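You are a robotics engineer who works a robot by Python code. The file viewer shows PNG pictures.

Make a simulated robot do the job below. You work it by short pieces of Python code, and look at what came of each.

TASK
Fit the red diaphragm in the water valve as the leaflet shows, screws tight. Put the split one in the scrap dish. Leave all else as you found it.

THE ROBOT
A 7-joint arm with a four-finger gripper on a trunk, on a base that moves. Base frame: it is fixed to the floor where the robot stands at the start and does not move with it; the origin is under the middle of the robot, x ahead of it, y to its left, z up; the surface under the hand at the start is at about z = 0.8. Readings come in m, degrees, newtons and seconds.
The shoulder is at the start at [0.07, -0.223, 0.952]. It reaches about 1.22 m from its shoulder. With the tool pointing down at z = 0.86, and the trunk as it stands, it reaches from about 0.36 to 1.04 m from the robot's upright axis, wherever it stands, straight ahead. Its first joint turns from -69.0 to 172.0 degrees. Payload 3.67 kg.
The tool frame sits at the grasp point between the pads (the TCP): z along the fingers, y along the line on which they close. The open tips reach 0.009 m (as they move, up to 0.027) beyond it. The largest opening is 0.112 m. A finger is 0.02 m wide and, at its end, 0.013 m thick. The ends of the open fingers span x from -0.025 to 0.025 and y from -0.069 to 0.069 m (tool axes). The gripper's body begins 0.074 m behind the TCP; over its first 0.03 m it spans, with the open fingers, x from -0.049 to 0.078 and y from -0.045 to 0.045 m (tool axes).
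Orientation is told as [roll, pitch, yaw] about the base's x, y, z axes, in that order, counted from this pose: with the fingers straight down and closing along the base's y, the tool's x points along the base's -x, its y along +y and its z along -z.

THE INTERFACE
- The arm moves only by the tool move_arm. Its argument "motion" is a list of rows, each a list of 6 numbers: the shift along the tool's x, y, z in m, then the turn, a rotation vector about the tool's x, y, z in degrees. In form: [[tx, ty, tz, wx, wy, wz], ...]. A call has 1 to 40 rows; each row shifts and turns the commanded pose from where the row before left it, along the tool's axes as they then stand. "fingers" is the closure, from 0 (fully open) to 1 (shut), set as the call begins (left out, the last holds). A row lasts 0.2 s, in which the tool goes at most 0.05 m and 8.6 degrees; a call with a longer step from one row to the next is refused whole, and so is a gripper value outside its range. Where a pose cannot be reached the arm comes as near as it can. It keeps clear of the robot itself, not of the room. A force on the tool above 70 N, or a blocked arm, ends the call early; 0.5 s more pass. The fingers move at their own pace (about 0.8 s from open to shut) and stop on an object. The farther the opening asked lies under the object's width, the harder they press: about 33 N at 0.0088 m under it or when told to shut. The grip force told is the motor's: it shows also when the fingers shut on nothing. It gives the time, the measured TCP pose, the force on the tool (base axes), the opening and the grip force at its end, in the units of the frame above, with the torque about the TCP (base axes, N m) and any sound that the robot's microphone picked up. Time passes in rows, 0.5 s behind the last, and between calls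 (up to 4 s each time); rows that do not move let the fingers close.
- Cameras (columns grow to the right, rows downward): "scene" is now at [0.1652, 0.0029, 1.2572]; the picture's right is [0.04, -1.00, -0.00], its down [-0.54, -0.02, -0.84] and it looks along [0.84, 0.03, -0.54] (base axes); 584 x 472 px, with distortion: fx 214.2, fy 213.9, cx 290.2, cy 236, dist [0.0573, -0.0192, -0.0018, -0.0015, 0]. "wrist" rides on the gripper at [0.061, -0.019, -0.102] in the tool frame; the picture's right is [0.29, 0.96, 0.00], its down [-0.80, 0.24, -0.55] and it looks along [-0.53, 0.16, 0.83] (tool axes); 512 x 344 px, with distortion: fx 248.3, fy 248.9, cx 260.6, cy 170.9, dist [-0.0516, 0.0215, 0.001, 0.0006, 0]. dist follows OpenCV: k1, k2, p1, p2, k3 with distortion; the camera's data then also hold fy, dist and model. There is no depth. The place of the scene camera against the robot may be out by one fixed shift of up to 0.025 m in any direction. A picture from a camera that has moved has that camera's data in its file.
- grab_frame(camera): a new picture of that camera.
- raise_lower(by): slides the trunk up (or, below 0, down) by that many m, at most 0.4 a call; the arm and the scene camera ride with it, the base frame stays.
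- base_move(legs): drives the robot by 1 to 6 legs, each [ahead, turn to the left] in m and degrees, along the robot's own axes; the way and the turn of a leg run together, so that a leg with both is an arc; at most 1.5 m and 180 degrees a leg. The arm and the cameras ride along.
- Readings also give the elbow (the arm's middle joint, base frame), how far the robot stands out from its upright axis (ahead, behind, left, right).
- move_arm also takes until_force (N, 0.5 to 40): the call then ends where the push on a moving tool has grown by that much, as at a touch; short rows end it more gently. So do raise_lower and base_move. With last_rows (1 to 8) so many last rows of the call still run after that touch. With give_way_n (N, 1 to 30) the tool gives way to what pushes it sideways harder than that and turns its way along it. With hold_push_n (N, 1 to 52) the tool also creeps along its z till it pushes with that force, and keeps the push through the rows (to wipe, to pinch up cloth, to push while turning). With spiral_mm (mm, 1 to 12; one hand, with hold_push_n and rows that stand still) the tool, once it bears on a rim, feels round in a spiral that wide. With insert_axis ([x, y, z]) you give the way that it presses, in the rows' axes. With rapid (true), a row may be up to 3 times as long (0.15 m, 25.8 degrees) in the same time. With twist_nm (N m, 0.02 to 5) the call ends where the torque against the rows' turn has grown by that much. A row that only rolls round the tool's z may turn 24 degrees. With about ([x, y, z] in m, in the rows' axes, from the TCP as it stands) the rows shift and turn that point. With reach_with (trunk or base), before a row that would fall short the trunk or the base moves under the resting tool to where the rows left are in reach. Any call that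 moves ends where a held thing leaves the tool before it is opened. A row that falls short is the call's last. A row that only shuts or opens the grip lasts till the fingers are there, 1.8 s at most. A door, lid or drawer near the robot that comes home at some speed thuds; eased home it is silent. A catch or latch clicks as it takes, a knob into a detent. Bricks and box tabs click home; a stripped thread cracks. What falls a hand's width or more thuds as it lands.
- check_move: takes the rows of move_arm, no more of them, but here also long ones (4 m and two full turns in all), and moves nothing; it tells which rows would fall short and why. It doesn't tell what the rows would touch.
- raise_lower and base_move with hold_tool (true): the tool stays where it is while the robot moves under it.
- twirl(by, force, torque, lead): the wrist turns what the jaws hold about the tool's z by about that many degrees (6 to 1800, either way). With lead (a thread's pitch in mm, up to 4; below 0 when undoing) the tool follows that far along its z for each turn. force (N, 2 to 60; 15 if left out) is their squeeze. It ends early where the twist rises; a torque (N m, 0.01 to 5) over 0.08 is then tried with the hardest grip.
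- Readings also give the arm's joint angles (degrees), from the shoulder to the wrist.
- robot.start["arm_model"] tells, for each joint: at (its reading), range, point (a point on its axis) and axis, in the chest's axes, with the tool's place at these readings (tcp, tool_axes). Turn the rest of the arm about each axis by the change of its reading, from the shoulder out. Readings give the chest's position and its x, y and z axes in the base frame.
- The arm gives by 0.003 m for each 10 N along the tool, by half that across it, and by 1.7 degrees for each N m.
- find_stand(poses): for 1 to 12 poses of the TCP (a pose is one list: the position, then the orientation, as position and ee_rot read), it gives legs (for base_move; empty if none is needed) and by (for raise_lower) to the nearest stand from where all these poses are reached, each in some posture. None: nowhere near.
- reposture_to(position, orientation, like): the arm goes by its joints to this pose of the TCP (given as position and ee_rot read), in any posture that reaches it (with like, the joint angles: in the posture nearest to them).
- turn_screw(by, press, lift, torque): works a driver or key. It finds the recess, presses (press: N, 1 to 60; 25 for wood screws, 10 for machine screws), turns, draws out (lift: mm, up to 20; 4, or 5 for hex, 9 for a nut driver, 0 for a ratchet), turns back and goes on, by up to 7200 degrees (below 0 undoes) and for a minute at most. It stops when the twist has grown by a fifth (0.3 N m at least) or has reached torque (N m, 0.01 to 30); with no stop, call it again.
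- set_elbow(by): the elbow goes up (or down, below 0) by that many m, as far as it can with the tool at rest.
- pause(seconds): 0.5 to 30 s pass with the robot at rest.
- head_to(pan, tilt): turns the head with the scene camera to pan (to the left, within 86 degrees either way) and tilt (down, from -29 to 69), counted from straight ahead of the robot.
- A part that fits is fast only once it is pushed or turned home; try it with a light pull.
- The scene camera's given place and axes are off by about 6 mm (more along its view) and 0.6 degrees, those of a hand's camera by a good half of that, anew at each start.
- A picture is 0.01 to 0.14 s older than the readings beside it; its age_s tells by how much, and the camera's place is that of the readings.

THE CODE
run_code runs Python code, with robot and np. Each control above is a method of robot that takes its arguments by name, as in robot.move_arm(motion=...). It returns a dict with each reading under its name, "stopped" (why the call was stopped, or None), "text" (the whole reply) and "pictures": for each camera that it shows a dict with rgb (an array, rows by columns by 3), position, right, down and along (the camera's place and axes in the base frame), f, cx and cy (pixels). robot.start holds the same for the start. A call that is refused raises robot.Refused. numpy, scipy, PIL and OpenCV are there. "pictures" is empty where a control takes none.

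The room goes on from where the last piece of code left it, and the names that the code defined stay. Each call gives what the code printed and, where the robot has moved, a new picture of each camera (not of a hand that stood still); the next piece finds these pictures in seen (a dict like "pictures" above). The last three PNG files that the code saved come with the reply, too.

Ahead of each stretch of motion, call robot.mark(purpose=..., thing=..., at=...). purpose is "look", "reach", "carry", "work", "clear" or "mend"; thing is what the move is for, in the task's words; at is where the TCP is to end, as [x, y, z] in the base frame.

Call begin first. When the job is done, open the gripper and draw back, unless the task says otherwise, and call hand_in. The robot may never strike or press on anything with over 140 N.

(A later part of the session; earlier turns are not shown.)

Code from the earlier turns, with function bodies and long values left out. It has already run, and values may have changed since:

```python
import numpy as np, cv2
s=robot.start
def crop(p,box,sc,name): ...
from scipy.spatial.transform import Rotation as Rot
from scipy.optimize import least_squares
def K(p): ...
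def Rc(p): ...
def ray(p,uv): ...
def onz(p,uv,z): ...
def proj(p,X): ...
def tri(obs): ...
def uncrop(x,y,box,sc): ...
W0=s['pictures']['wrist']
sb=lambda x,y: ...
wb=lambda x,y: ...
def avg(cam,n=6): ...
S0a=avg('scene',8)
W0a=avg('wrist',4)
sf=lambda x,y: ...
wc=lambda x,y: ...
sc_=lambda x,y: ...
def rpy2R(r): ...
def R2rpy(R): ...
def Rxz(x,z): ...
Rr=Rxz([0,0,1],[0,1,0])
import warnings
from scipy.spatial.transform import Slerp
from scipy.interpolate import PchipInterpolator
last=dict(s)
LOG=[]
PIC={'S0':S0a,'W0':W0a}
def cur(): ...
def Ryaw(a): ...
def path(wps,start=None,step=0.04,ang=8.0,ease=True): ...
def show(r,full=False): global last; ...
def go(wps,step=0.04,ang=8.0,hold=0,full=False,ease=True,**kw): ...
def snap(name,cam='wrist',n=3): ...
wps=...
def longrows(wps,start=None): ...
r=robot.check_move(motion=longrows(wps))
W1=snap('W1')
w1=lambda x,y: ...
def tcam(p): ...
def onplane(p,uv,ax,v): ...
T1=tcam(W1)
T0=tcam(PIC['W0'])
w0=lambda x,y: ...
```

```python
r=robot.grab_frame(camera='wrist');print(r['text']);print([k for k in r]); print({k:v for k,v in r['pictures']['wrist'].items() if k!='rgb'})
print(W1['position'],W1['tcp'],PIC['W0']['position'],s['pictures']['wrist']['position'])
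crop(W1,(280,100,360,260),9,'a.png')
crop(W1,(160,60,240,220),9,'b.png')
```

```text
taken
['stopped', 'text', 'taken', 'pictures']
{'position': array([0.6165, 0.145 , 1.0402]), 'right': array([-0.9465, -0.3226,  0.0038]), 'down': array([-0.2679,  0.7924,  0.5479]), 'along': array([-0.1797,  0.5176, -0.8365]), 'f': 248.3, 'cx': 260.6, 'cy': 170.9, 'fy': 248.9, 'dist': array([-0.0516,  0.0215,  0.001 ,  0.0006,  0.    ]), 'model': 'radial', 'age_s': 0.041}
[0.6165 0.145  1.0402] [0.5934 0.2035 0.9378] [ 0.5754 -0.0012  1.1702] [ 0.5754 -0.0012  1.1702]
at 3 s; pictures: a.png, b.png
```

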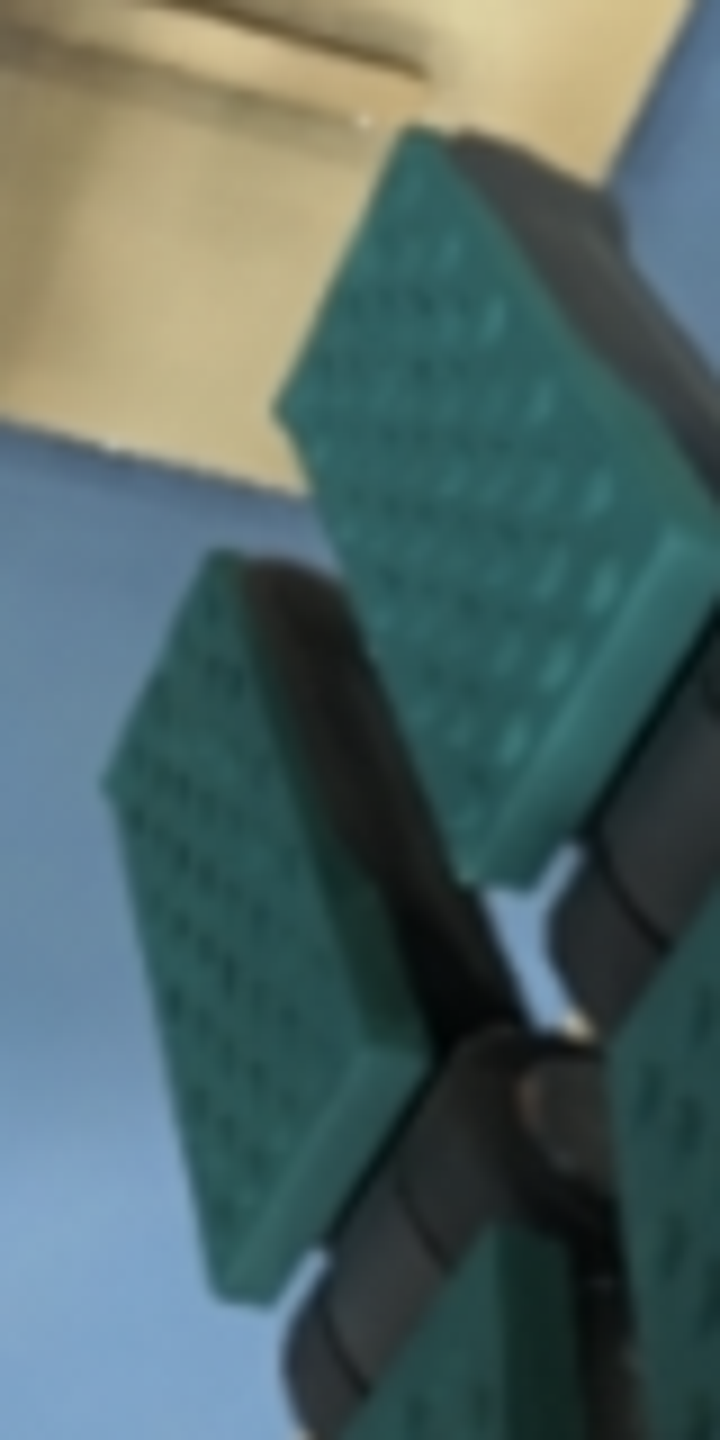

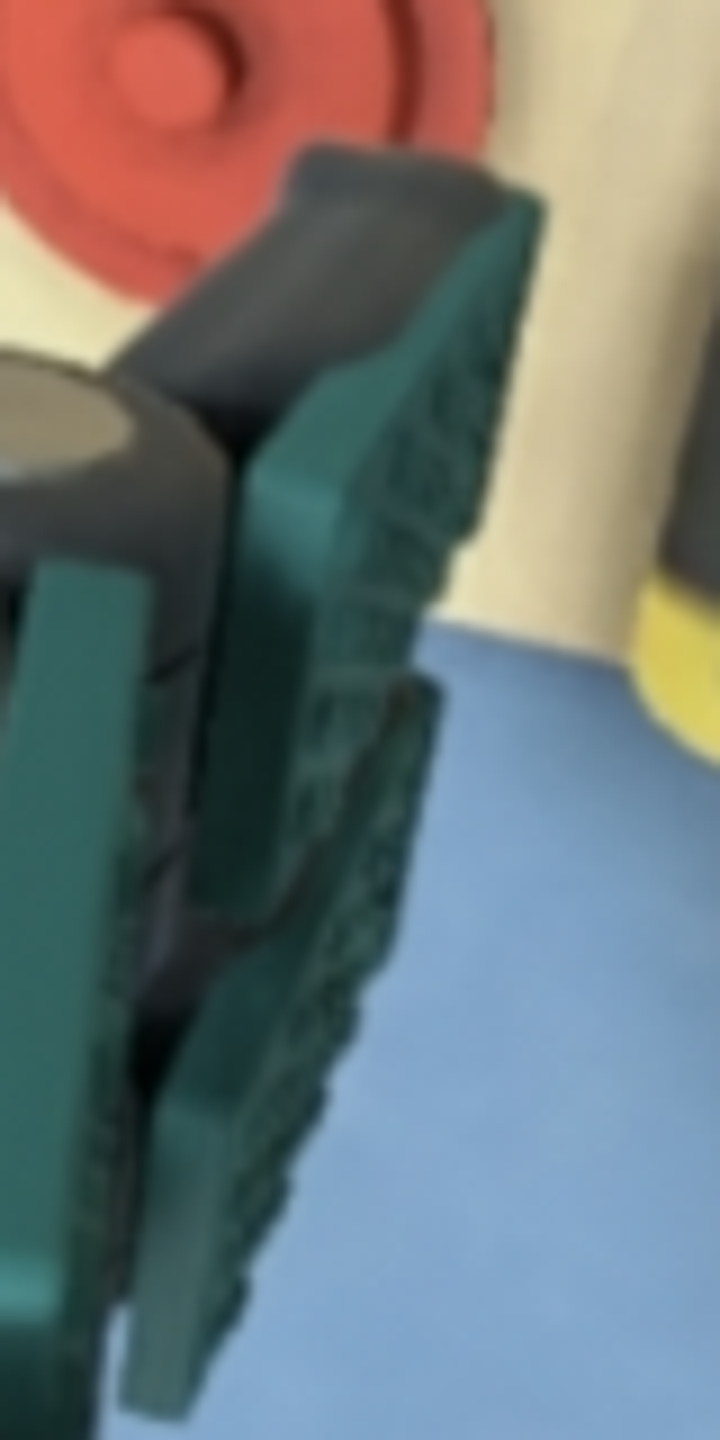

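```python
def corr(p,d):
    q=dict(p);R=Rc(p);q['position']=np.array(p['position'])+R@d[:3];R2=R@Rot.from_rotvec(d[3:6]).as_matrix()
    q['right'],q['down'],q['along']=R2.T;return q
def nominal():
    Ts=[tcam(p) for p in PIC.values() if p['cam']=='wrist']
    q=dict(Ts[0]);pos=np.mean([t['position'] for t in Ts],0)
    n0=np.array([0.061,-0.019,-0.102]); q['position']=np.clip(pos,n0-0.0005,n0+0.0005)
    R=Rot.from_matrix(np.array([Rot.from_matrix(Rc(t)).as_matrix() for t in Ts])).mean().as_matrix()
    q['right'],q['down'],q['along']=R.T;return q
OBS={}
def ob(n,pic,uv): OBS.setdefault(n,{})[pic]=tuple(uv)
w1z=lambda x,y:uncrop(x,y,(130,0),6)
for n,a,b in [('dtip',(495,247),(487,180)),('knob',(244,160),(826,494)),('bFL',(175,141),(880,590)),('bFR',(688,131),(80,408)),('bNL',(62,402),(1208,45)),('st1',(238,346),(942,62)),('st2',(178,348),(1028,92)),('hole',(143,215),(1040,357))]:
    ob(n,'S0',sb(*a));ob(n,'W0',wb(*b))
for n,a in [('knob',(294,406)),('hole',(693,811)),('st1',(1265,478)),('st2',(1180,668))]: ob(n,'W1',w1z(*a))
ob('scrL','S0',sc_(365,345));ob('scrL','W0',wc(343,68));ob('pFL','S0',sc_(105,368));ob('pFL','W0',wc(806,465))
pa=lambda x,y:uncrop(x,y,(280,100),9);pb=lambda x,y:uncrop(x,y,(160,60),9)
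# pad corners: (group, x, y, pixel)
PADS=[('o',.025,.056,w0(1008,270)),('o',.005,.056,w0(953,353)),('o',-.005,.056,w0(930,392)),('o',-.025,.056,w0(885,457)),
('o',.025,-.056,w0(381,86)),('o',.005,-.056,w0(378,198)),('o',-.005,-.056,w0(372,250)),('o',-.025,-.056,w0(371,335)),
('h',.025,.0272,pa(405,127)),('h',.005,.0272,pa(272,405)),('h',-.005,.0272,pa(212,551)),('h',-.025,.0272,pa(101,786)),
('h',.025,-.0272,pb(546,203)),('h',.005,-.0272,pb(478,540)),('h',-.005,-.0272,pb(443,688)),('h',-.025,-.0272,pb(390,960))]
def bundle(padw=1/1.5,verbose=True):
    global DW,DS,PT,TC,DP
    names=[n for n in OBS if len(OBS[n])>1];pics=sorted({k for n in names for k in OBS[n]});grp=sorted({g[0] for g in PADS})
    N=nominal()
    x0=np.concatenate([np.zeros(12+6*len(pics)),np.full(len(grp),0.015),np.zeros(len(grp))]+[tri([(PIC[k],uv) for k,uv in OBS[n].items()])[0] for n in names])
    o1=12+6*len(pics);o2=o1+2*len(grp)
    def f(x,v=False):
        dw,ds=x[:6],x[6:12];r=[dw/np.array([.003,.003,.004,.006,.006,.006]),ds/np.array([.012,.012,.014,.01,.01,.01])]
        C={}
        for i,k in enumerate(pics):
            d=x[12+6*i:18+6*i];r.append(d/np.array([.0007]*3+[.0015]*3))
            C[k]=corr(corr(PIC[k],dw if PIC[k]['cam']=='wrist' else ds),d)
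        T=corr(N,dw)
        for g,X,Y,uv in PADS:
            i=grp.index(g);e=proj(T,[X,Y+np.sign(Y)*x[o1+len(grp)+i],x[o1+i]])[0]-uv;r.append(e*padw)
            if v: print(g,X,Y,e.round(1))
        r.append(x[o1+len(grp):o2]/0.0007)
        for j,n in enumerate(names):
            for k,uv in OBS[n].items():
                e=proj(C[k],x[o2+3*j:o2+3*j+3])[0]-uv;r.append(e/0.6)
                if v and np.abs(e).max()>1.0: print('res',n,k,e.round(1))
        return np.concatenate(r)
    sol=least_squares(f,x0,x_scale=0.001,loss='soft_l1',f_scale=2);x=sol.x
    DW,DS=x[:6],x[6:12];PT={n:x[o2+3*j:o2+3*j+3] for j,n in enumerate(names)};TC=corr(N,DW);DP={k:x[12+6*i:18+6*i] for i,k in enumerate(pics)}
    if verbose:
        f(x,verbose>1);print('DW',(DW[:3]*1e3).round(1),np.degrees(DW[3:]).round(2),'DS',(DS[:3]*1e3).round(1),np.degrees(DS[3:]).round(2),'cost',round(sol.cost,1))
        print('tips',dict(zip(grp,x[o1:o1+len(grp)].round(4))),x[o1+len(grp):o2].round(4),'cam in tool',TC['position'].round(4))
        for n in names: print(n,PT[n].round(4))
def C(k):
    p=corr(PIC[k],DW if PIC[k]['cam']=='wrist' else DS)
    return corr(p,DP[k]) if k in DP else p
bundle(verbose=2)
```

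```text
o 0.025 0.056 [-0.3 -0.7]
o 0.005 0.056 [-0.1  0.2]
o -0.005 0.056 [-0.7 -0.4]
o -0.025 0.056 [-0.2  0.5]
o 0.025 -0.056 [ 0.2 -0.7]
o 0.005 -0.056 [-0.9  0.5]
o -0.005 -0.056 [ 0.6 -0.3]
o -0.025 -0.056 [-0.4  0.8]
h 0.025 0.0272 [ 0.4 -0.5]
h 0.005 0.0272 [0.1 1.6]
h -0.005 0.0272 [0.  0.1]
h -0.025 0.0272 [0.2 0.4]
h 0.025 -0.0272 [ 0.5 -0.4]
h 0.005 -0.0272 [ 0.2 -0.3]
h -0.005 -0.0272 [ 0.6 -0.1]
h -0.025 -0.0272 [ 0.4 -0.6]
DW [2.  1.4 0.5] [-0.14 -0.25 -0.12] DS [0.5 5.8 7.8] [-0.22  0.28  0.05] cost 5.4
tips {'h': np.float64(0.0195), 'o': np.float64(0.0029)} [0.0002 0.0003] cam in tool [ 0.0597 -0.0172 -0.1028]
dtip [0.6042 0.0491 0.8194]
knob [0.6648 0.2047 0.8283]
bFL [0.7004 0.2602 0.8107]
bFR [ 0.7185 -0.0666  0.8142]
bNL [0.5027 0.2502 0.8116]
st1 [0.5318 0.1719 0.8174]
st2 [0.5305 0.202  0.8175]
hole [0.5972 0.2375 0.8447]
scrL [ 0.6405 -0.2186  0.8687]
pFL [ 0.6891 -0.1879  0.822 ]
at 3 s; pictures: none, as the robot has not moved
```

```python
c=C('W1')
for a,b in [((607,770),(812,815)),((640,640),(853,680)),((680,500),(897,545)),((745,335),(922,365)),((770,185),(968,215)),((883,135),(922,143)),((908,5),(953,10))]:
    A=onz(c,w1z(*a),0.828);B=onz(c,w1z(*b),0.828);print(((A+B)/2).round(4),np.linalg.norm(A-B).round(4))
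print('butt',onz(c,w1z(705,884),0.830).round(4))
c0=C('W0')
for a in [(487,180),(532,193),(778,262),(1080,352)]: print(onz(c0,wb(*a),0.828).round(4),onz(c0,wb(*a),0.822).round(4))
for a in [(128,350),(510,390),(300,176),(290,565)]: print('dia',onz(c,w1z(*a),0.8145).round(4))
cs=C('S0')
for n,a in [('front right',(1149,822)),('far right',(944,548)),('front mid',(600,836))]: print(n,onz(cs,sf(*a),0.807).round(3))
for n,a in [('plate NL',(930,276)),('plate NR',(1216,277)),('plate FL',(888,155))]: print(n,onz(cs,sb(*a),0.82).round(3))
```

```text
[0.5943 0.2412 0.828 ] 0.0325
[0.5955 0.2191 0.828 ] 0.0319
[0.5961 0.1982 0.828 ] 0.0311
[0.5978 0.1748 0.828 ] 0.0238
[0.5996 0.1566 0.828 ] 0.0254
[0.598  0.1489 0.828 ] 0.005
[0.5999 0.1349 0.828 ] 0.0054
butt [0.5906 0.2556 0.83  ]
[0.6035 0.048  0.828 ] [0.6039 0.0489 0.822 ]
[0.6028 0.0629 0.828 ] [0.6033 0.064  0.822 ]
[0.5981 0.1475 0.828 ] [0.5985 0.15   0.822 ]
[0.5924 0.2624 0.828 ] [0.5927 0.267  0.822 ]
dia [0.692  0.2082 0.8145]
dia [0.6389 0.1965 0.8145]
dia [0.6721 0.1788 0.8145]
dia [0.665  0.2316 0.8145]
front right [ 0.479 -0.366  0.807]
far right [ 0.99  -0.342  0.807]
front mid [0.446 0.122 0.807]
plate NL [ 0.59  -0.188  0.82 ]
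plate NR [ 0.596 -0.339  0.82 ]
plate FL [ 0.692 -0.189  0.82 ]
at 3 s; pictures: none, as the robot has not moved
```

```python
go([([0.5957,0.212,0.89],Ryaw(92.7)),([0.5957,0.212,0.8445],None)],step=0.025)
show(robot.move_arm(motion=[[0]*6]*2,fingers=1.0))
W2=snap('W2');crop(W2,(0,0,512,344),2.5,'a.png')
```

```text
{'t': 4.6, 'position': [0.5993, 0.2127, 0.8454], 'ee_rot': [-0.1, -0.3, 92.6], 'ft_force': [-0.4, -0.1, 0.4], 'torque': [0.04, 0.02, 0.0], 'opening': 0.0545, 'gripper_force': 0.0, 'joint angles': [140.8, -5.9, 49.2, 100.9, -32.5, -52.2, -27.2], 'elbow': [0.4149, -0.1388, 1.3351]} {'stopped': None, "joints allow a turn about the tool's z of": [50.0, -170.0]}
{'t': 5.3, 'position': [0.5972, 0.2134, 0.8468], 'ee_rot': [-0.1, -0.3, 92.5], 'ft_force': [-0.2, -0.4, 0.1], 'torque': [0.01, 0.0, -0.01], 'opening': 0.0338, 'gripper_force': 33.1, 'joint angles': [140.8, -5.8, 49.2, 100.9, -32.4, -52.2, -27.2], 'elbow': [0.4106, -0.1441, 1.3349]} {'stopped': None, 'mean force': [-0.44, 0.2, 0.62], "joints allow a turn about the tool's z of": [50.0, -170.0]}
at 5 s; pictures: scene, wrist, a.png
```

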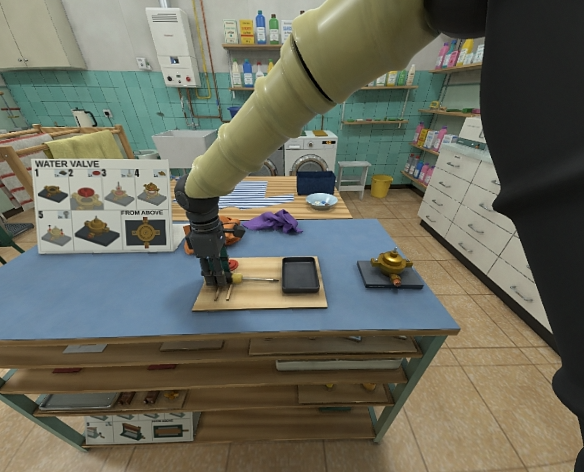

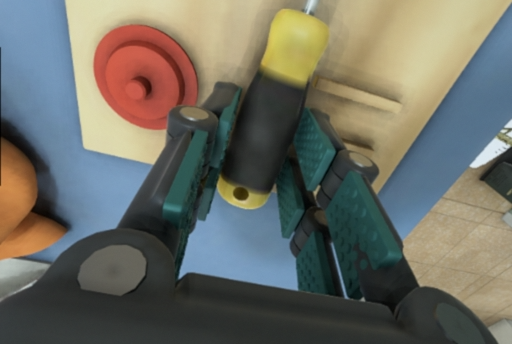

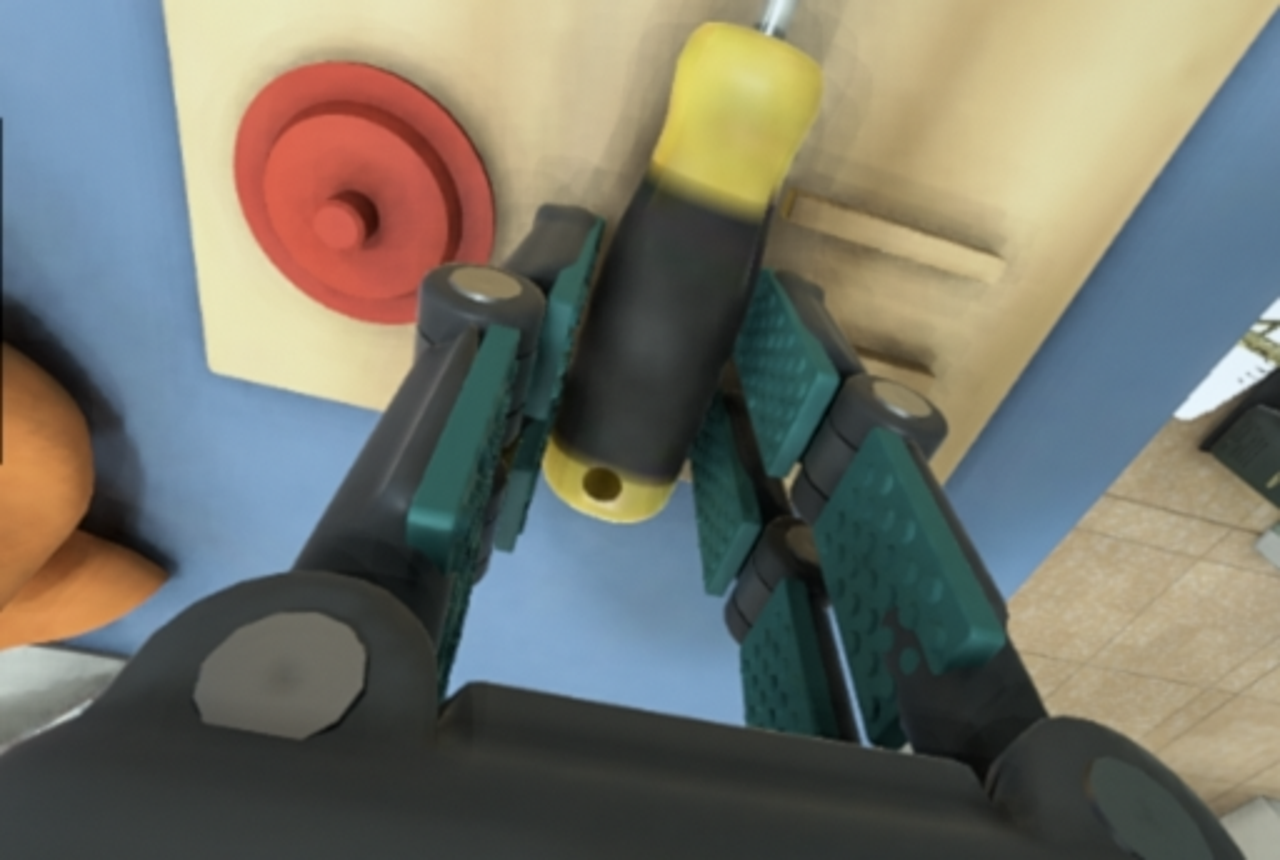

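```python
CMD=[np.array([0.5968,0.2132,0.8463]),rpy2R([-0.05,-0.3,92.55])]
def sync():
    CMD[0],CMD[1]=cur()
def apply(rows):
    p,R=CMD
    for r in rows: p=p+R@np.array(r[:3]);R=R@Rot.from_rotvec(r[3:],degrees=True).as_matrix()
    CMD[0],CMD[1]=p,R
def go(wps,step=0.04,ang=8.0,hold=0,full=False,ease=True,chk=True,**kw):
    rows=path(wps,start=tuple(CMD),step=step,ang=ang,ease=ease)+[[0]*6]*hold
    if chk:
        t=robot.check_move(motion=rows)['text']
        if 'every row is in reach' not in t: print('NOT MOVED:',t);return None
    r=show(robot.move_arm(motion=rows,**kw),full)
    if r['stopped'] or 'hold_push_n' in kw or 'give_way_n' in kw: sync()
    else:
        apply(rows);e=np.array(r['position'])-CMD[0];er=Rot.from_matrix(cur()[1]@CMD[1].T).as_rotvec(degrees=True)
        print('  err mm',(e*1e3).round(1),'deg',er.round(1))
        if np.abs(e).max()>0.006: print('  resync');sync()
    return r
def grip(f,n=1):
    return show(robot.move_arm(motion=[[0]*6]*n,fingers=f))
robot.mark(purpose='carry',thing='screwdriver',at=[0.53,-0.365,0.842])
go([([0.595,0.21,0.90],Ryaw(92)),([0.57,0.05,0.97],Ryaw(45)),([0.545,-0.21,0.98],Ryaw(-25))],hold=1)
W3=snap('W3');crop(W3,(0,0,512,344),2.8,'a.png')
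```

```text
{'t': 9.3, 'position': [0.5452, -0.2096, 0.9824], 'ee_rot': [-0.2, 0.1, -24.8], 'ft_force': [0.2, -0.1, -0.6], 'torque': [-0.03, -0.03, 0.04], 'opening': 0.0338, 'gripper_force': 32.4, 'joint angles': [169.7, 28.7, 22.0, 123.7, -34.9, -62.2, 62.6], 'elbow': [0.1853, -0.4586, 1.4015]} {'stopped': None, "joints allow a turn about the tool's z of": [110.0, -260.0]}
  err mm [0.2 0.4 2.4] deg [-0.1  0.2  0.2]
at 9 s; pictures: scene, wrist, a.png
```

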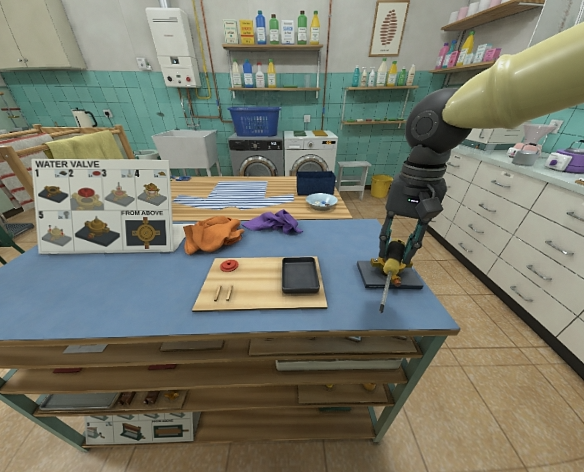

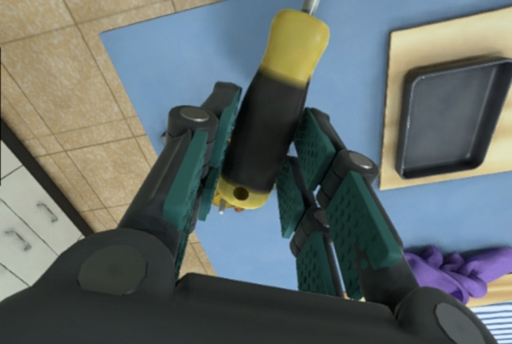

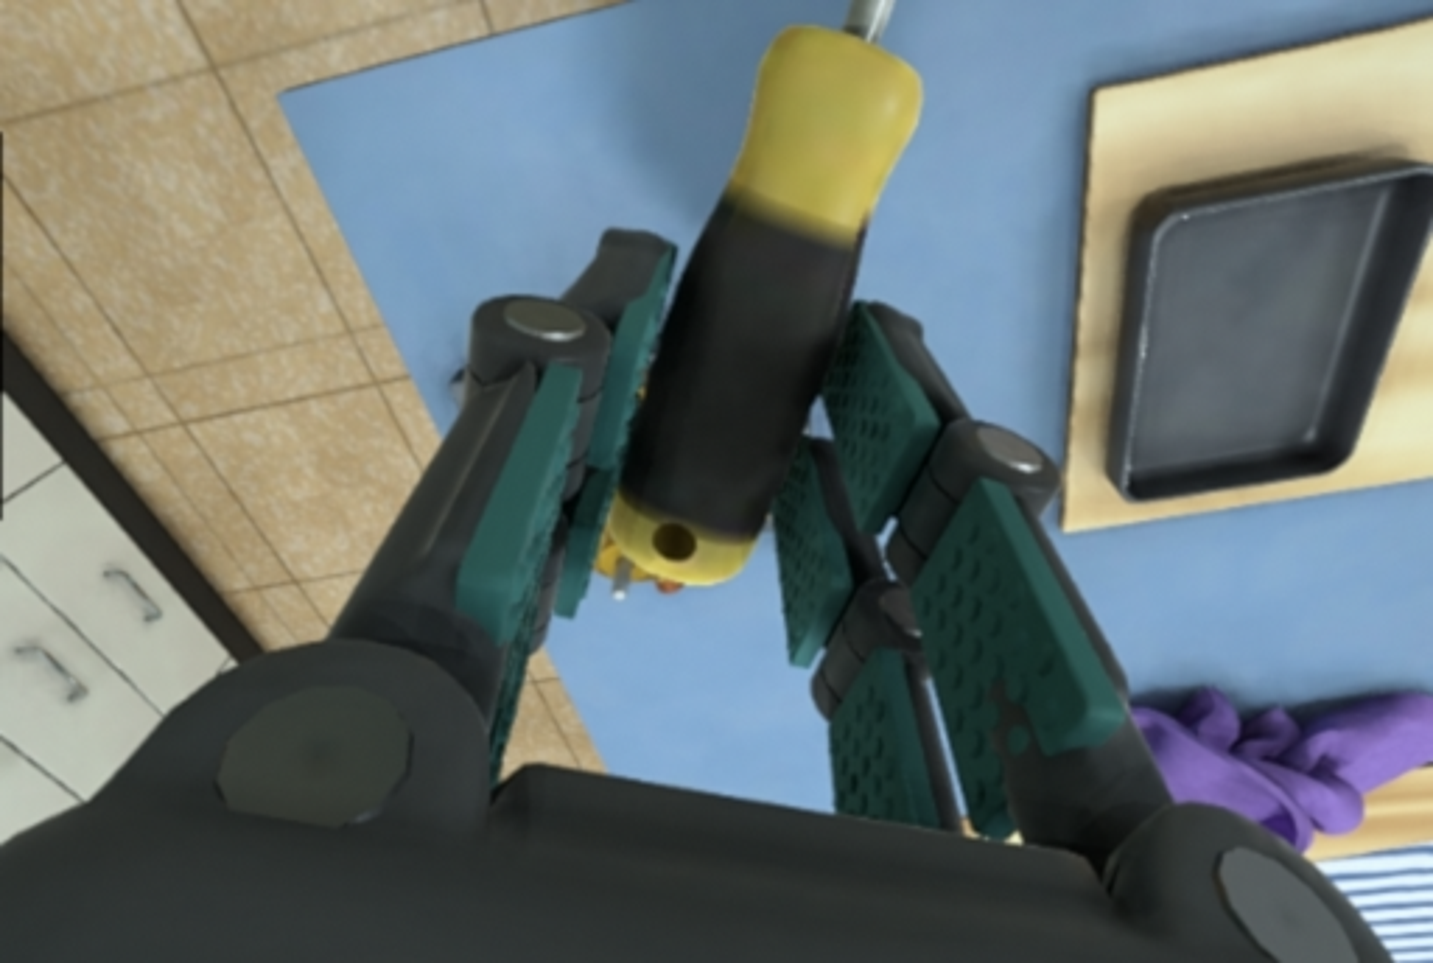

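```python
w2=lambda x,y:uncrop(x,y,(0,0),2.5)
ob('knob','W2',w2(339,224));ob('bFL','W2',w2(208,372));ob('st1','W2',w2(1002,270))
ob('corner','W3',w1(278,93));ob('corner','S0',sf(1149,822));ob('bFR','W3',w1(1062,532));ob('bNR','W3',w1(1093,90));ob('bNR','S0',sb(738,385));ob('pin','W3',w1(619,594));ob('pin','S0',sc_(637,170))
bundle()
c=C('W3')
for a in [(278,93),(440,437),(608,772),(620,2)]: print(onz(c,w1(*a),0.807).round(4))
for a in [(1160,215),(1130,495),(1340,465),(1425,170)]: print('dish',onz(c,w1(*a),0.832).round(4))
print(last['chest position'])
```

```text
DW [1.  1.4 0.4] [-0.16  0.03 -0.03] DS [2.  6.7 7.9] [-0.19  0.19  0.51] cost 8.8
tips {'h': np.float64(0.0199), 'o': np.float64(0.0033)} [0.0002 0.0003] cam in tool [ 0.0596 -0.0179 -0.1024]
dtip [0.6035 0.0498 0.8196]
knob [0.6632 0.2045 0.8303]
bFL [0.6984 0.2595 0.8147]
bFR [ 0.7184 -0.0659  0.8119]
bNL [0.502  0.2499 0.8141]
st1 [0.5311 0.1718 0.8198]
st2 [0.5298 0.2018 0.8196]
hole [0.5963 0.2368 0.8472]
scrL [ 0.6407 -0.2194  0.8656]
pFL [ 0.6895 -0.1881  0.8188]
corner [ 0.4793 -0.3663  0.8011]
bNR [ 0.5199 -0.0771  0.8112]
pin [ 0.6407 -0.2609  0.9086]
[ 0.4794 -0.3629  0.807 ]
[ 0.624  -0.3567  0.807 ]
[ 0.8895 -0.3419  0.807 ]
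[ 0.4719 -0.2356  0.807 ]
dish [ 0.5604 -0.0574  0.832 ]
dish [ 0.6837 -0.0475  0.832 ]
dish [0.6803 0.0433 0.832 ]
dish [0.5572 0.0307 0.832 ]
[-0.0001, -0.0014, 0.9532]
at 9 s; pictures: none, as the robot has not moved
```

```python
go([([0.538,-0.33,0.935],Ryaw(-75)),([0.538,-0.365,0.872],Ryaw(-87))],hold=1,step=0.035)
W4=snap('W4');S4=snap('S4','scene');crop(W4,(0,0,512,344),2.8,'a.png');crop(S4,(350,220,490,340),9,'b.png')
```

```text
{'t': 11.7, 'position': [0.5382, -0.3642, 0.8728], 'ee_rot': [-0.2, 0.0, -87.1], 'ft_force': [0.3, -0.2, -0.8], 'torque': [-0.07, 0.01, -0.01], 'opening': 0.0338, 'gripper_force': 32.6, 'joint angles': [165.1, 57.7, 19.0, 127.3, -63.5, -73.0, 130.0], 'elbow': [0.1762, -0.6575, 1.2187]} {'stopped': None, "joints allow a turn about the tool's z of": [50.0, -310.0]}
  err mm [0.2 0.8 0.8] deg [-0.   0.2 -0.1]
at 12 s; pictures: scene, wrist, a.png, b.png
```

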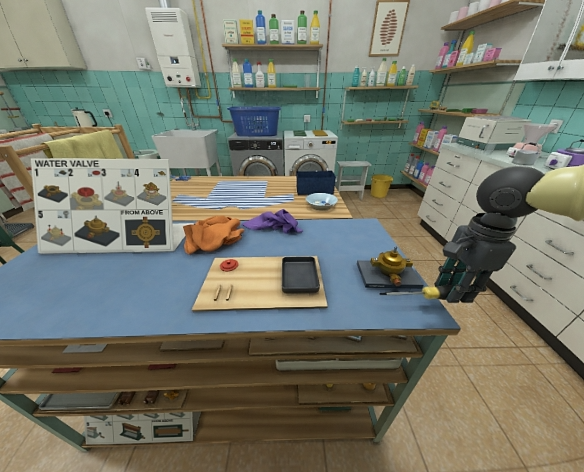

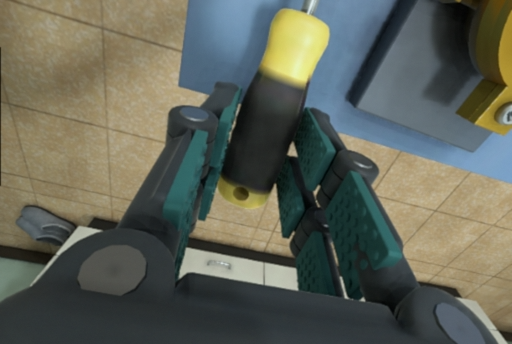

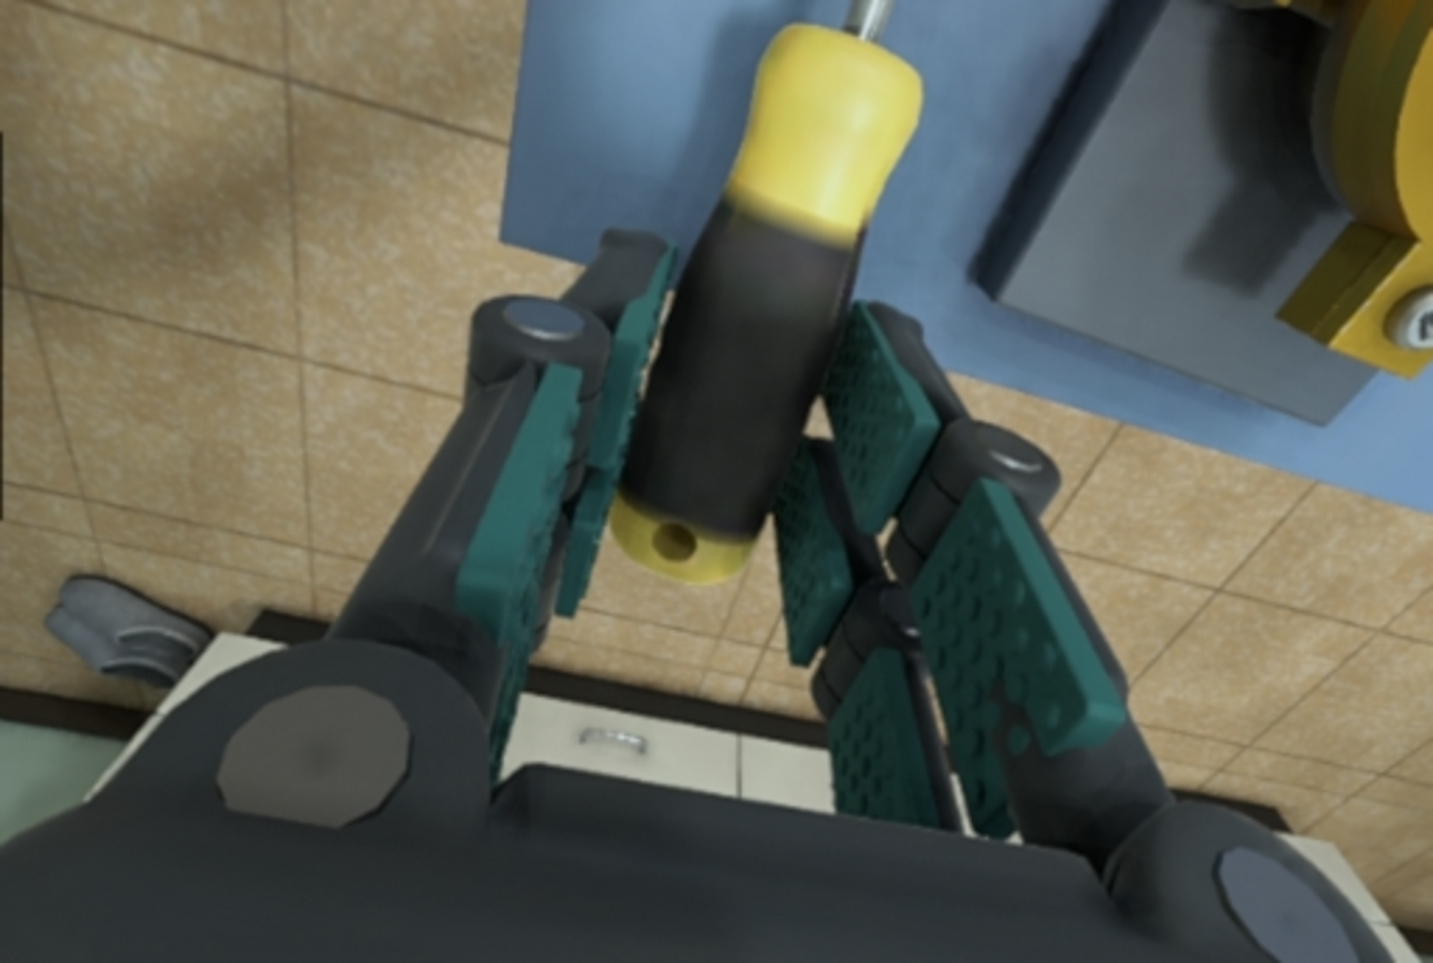

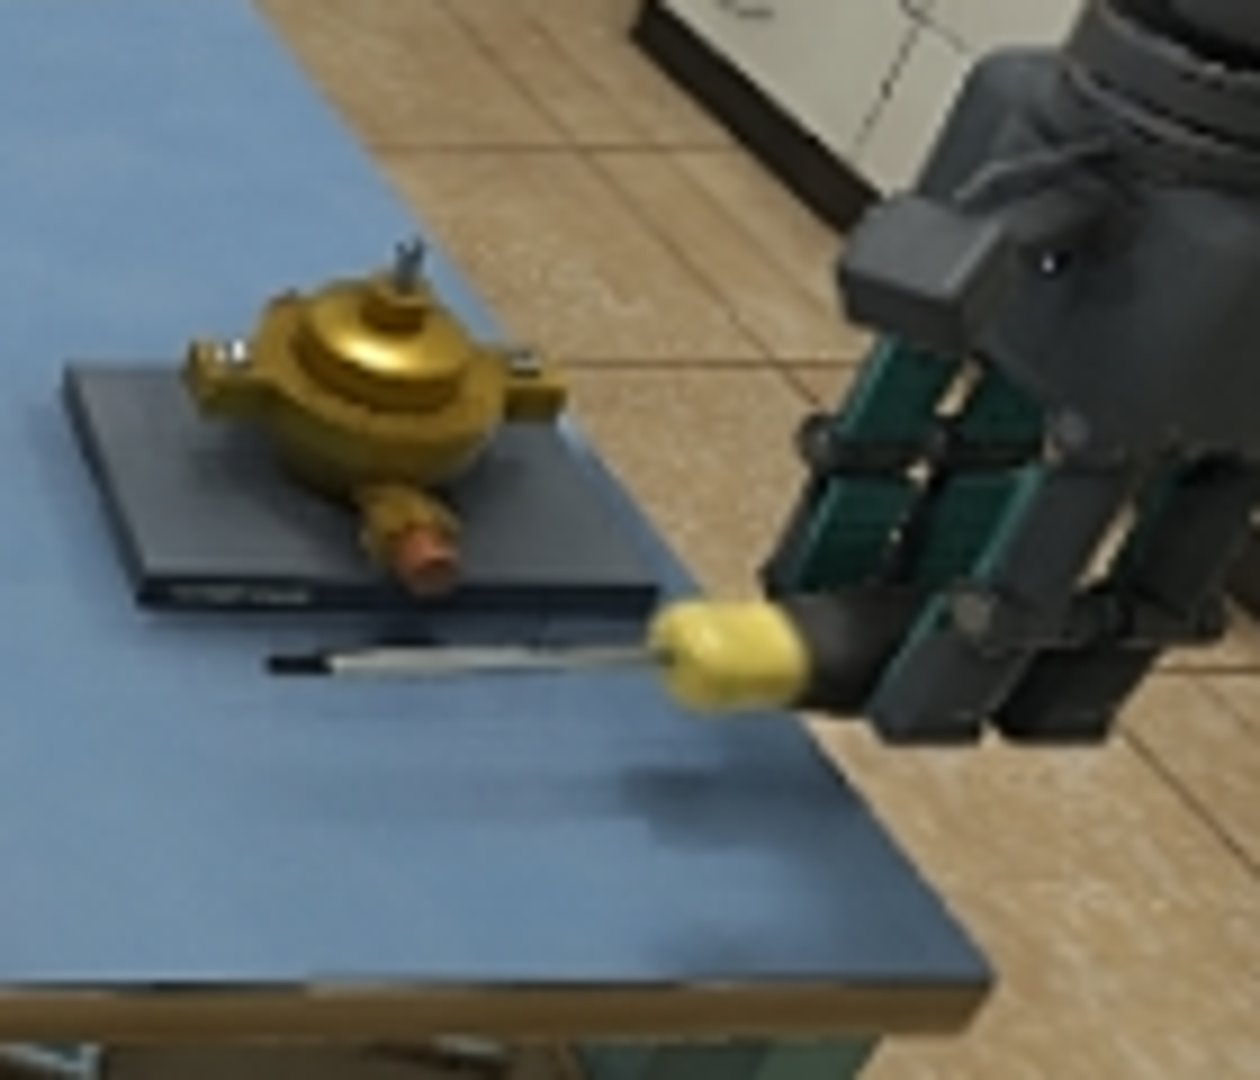

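```python
s4=lambda x,y:uncrop(x,y,(350,220),9)
ob('corner','W4',w1(499,240));ob('corner','S4',s4(993,977));ob('pNR','W4',w1(998,302));ob('pNR','S4',s4(657,587));ob('pFR','W4',w1(1326,426))
ob('pin','S4',s4(409,245))
bundle()
def intool(p):  # corrected camera expressed in the tool frame of that picture
    return tcam(p)
cs=tcam(C('S4'))
for n,a in [('tip',(265,664)),('black',(331,663)),('ferrule',(660,657)),('padtip a',(872,735)),('padtip b',(1000,740))]:
    print(n,onplane(cs,s4(*a),1,0.0).round(4),onplane(cs,s4(*a),1,-0.017).round(4))
print('ferrule',tri([(cs,s4(662,657)),(TC,w1(862,42))]))
c=C('W4')
for z in (0.802,0.807):
  print([onz(c,w1(*a),z).round(4) for a in [(499,240),(960,375),(1430,513)]])
```

```text
DW [1.  1.3 0.3] [-0.18 -0.05 -0.05] DS [2.8 6.5 7.3] [-0.18  0.12  0.46] cost 10.7
tips {'h': np.float64(0.0197), 'o': np.float64(0.0031)} [0.0002 0.0004] cam in tool [ 0.0598 -0.0177 -0.1028]
dtip [0.6037 0.0495 0.8195]
knob [0.6636 0.2044 0.8298]
bFL [0.699  0.2596 0.8143]
bFR [ 0.7188 -0.0665  0.8116]
bNL [0.5021 0.25   0.8134]
st1 [0.5312 0.1716 0.8194]
st2 [0.53   0.2018 0.819 ]
hole [0.5965 0.2369 0.8467]
scrL [ 0.6408 -0.2198  0.8659]
pFL [ 0.6896 -0.1886  0.8192]
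corner [ 0.4792 -0.3671  0.8025]
bNR [ 0.5199 -0.0779  0.8113]
pin [ 0.6418 -0.2618  0.9078]
pNR [ 0.596  -0.3364  0.8187]
tip [0.1678 0.     0.021 ] [ 0.1781 -0.017   0.002 ]
black [0.1506 0.     0.0208] [ 0.1618 -0.017   0.0019]
ferrule [0.0658 0.     0.0197] [ 0.0811 -0.017   0.0008]
padtip a [-0.0001  0.      0.0506] [ 0.0183 -0.017   0.0302]
padtip b [-0.0348  0.      0.0531] [-0.0147 -0.017   0.0325]
ferrule (array([0.0631, 0.0024, 0.0224]), [array([-0.,  0.]), array([-0.,  0.])])
[array([ 0.479 , -0.3674,  0.802 ]), array([ 0.6053, -0.3614,  0.802 ]), array([ 0.7724, -0.3517,  0.802 ])]
[array([ 0.4802, -0.3656,  0.807 ]), array([ 0.6028, -0.3598,  0.807 ]), array([ 0.7652, -0.3504,  0.807 ])]
at 12 s; pictures: none, as the robot has not moved
```

```python
go([([0.538,-0.3675,0.850],None),([0.538,-0.3675,0.830],None)],step=0.006,until_force=3,full=True)
```

```text
t: 14.1
position: [0.5399, -0.3681, 0.8374]
ee_rot: [-0.1, 0.0, -87.1]
ft_force: [0.0, -0.5, -0.5]
torque: [-0.05, -0.03, 0.0]
opening: 0.0338
gripper_force: 32.9
joint angles: [156.4, 65.4, 27.6, 128.2, -70.8, -78.0, 134.0]
elbow: [0.1928, -0.6857, 1.1506]
joints allow a turn about the tool's z of: [130.0, -310.0]
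trunk travel left (down, up): [-0.398, 0.442]
robot x, y, heading: [-0.0006, -0.0012, -0.3]
stands out: [0.601, 0.28, 0.3, 0.785]
chest position: [0.001, -0.0026, 0.9505]
chest axes: [[1.0, 0.0001, -0.0002], [-0.0001, 1.0, 0.0006], [0.0002, -0.0006, 1.0]]
head pan, tilt: [2.2, 32.9]
stopped in row 9: the force on the tool changed by as much as was asked; the commanded pose now lies on the row's line, as far along as the tool got
at 14 s; pictures: scene, wrist
```

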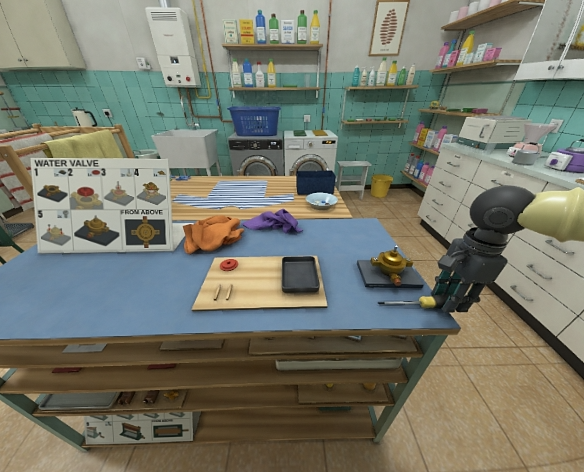

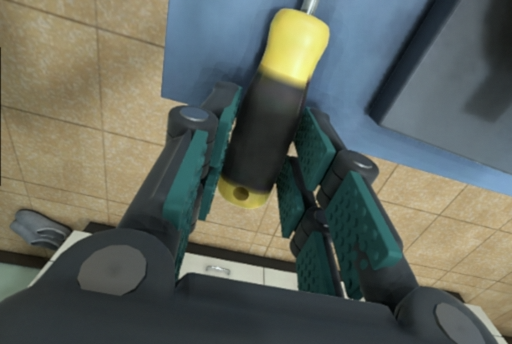

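```python
CMD[0]=np.array([0.538,-0.3675,0.8372]);CMD[1]=Ryaw(-87)
robot.mark(purpose='clear',thing='screwdriver',at=[0.538,-0.40,0.88])
grip(0.62,2)
W5=snap('W5');crop(W5,(100,0,400,230),4,'a.png')
```

```text
{'t': 14.8, 'position': [0.5392, -0.3675, 0.8373], 'ee_rot': [-0.1, 0.0, -87.1], 'ft_force': [-0.1, -0.9, -0.4], 'torque': [0.02, 0.03, -0.04], 'opening': 0.0427, 'gripper_force': 0.1, 'joint angles': [156.3, 65.3, 27.6, 128.2, -70.8, -77.9, 134.0], 'elbow': [0.1928, -0.6857, 1.1506]} {'stopped': None, 'mean force': [-0.12, -0.33, 0.26], "joints allow a turn about the tool's z of": [130.0, -310.0]}
at 15 s; pictures: scene, wrist, a.png
```

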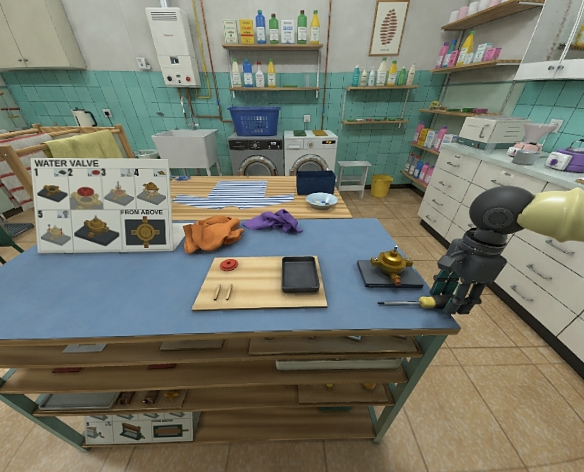

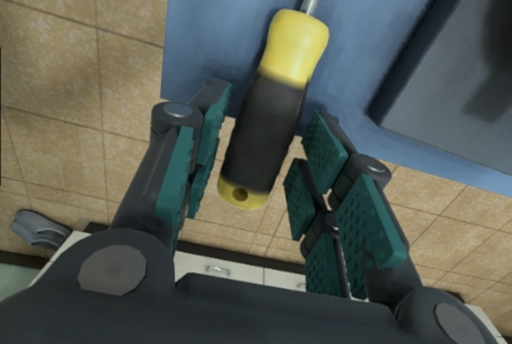

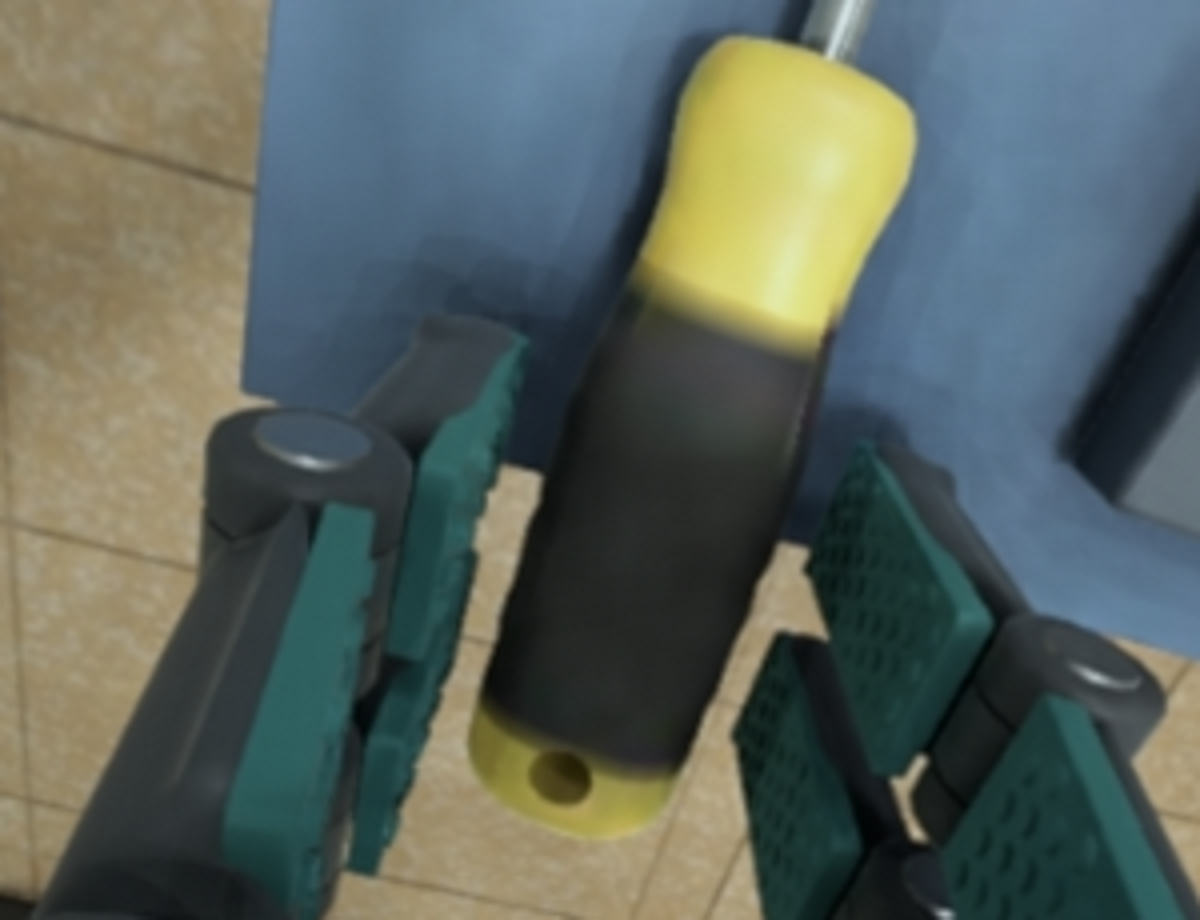

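```python
print('cabinet foot',onz(C('S0'),(583,378),0.0).round(2),onz(C('S0'),(421,224),0.0).round(2))
d=np.array([-np.sin(np.radians(3)),np.cos(np.radians(3)),0]);up=np.array([0,0,1.])
E=np.array([0.5385,-0.3635,0.8195])   # handle axis over the table edge
def Rtilt(th): 
    t=np.radians(th);return Rxz(d*np.cos(t)+up*np.sin(t),d*np.sin(t)-up*np.cos(t))
def tipat(c,th): R=Rtilt(th);return (c-0.025*R[:,2],R)
robot.mark(purpose='reach',thing='screwdriver handle, from behind',at=(E-0.029*d).round(3).tolist())
go([tipat(E-0.012*d+0.004*up,15),tipat(E-0.02*d+0.006*up,50),tipat(E-0.014*d,90)],fingers=0.5,hold=1,full=True)
W6=snap('W6');S6=snap('S6','scene');crop(W6,(0,0,512,344),2.8,'a.png');crop(S6,(370,250,510,350),9,'b.png')
```

```text
cabinet foot [ 0.76 -1.49  0.  ] [ 2.36 -1.41  0.  ]
t: 18.6
position: [0.5409, -0.4016, 0.8216]
ee_rot: [-171.3, 90.0, 101.7]
ft_force: [0.2, 0.0, -0.4]
torque: [-0.01, 0.02, -0.04]
opening: 0.0561
gripper_force: 0.0
joint angles: [143.4, 90.6, 22.0, 109.1, -1.4, -74.2, 75.9]
elbow: [0.1027, -0.7464, 0.9381]
joints allow a turn about the tool's z of: [90.0, -260.0]
trunk travel left (down, up): [-0.398, 0.442]
robot x, y, heading: [-0.0006, -0.0012, -0.3]
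stands out: [0.609, 0.28, 0.3, 0.817]
chest position: [-0.0008, -0.0032, 0.9505]
chest axes: [[1.0, 0.0, -0.0002], [0.0, 1.0, 0.0007], [0.0002, -0.0007, 1.0]]
head pan, tilt: [2.2, 32.9]
  err mm [0.4 0.8 2.1] deg [ 0. -0.  0.]
at 19 s; pictures: scene, wrist, a.png, b.png
```

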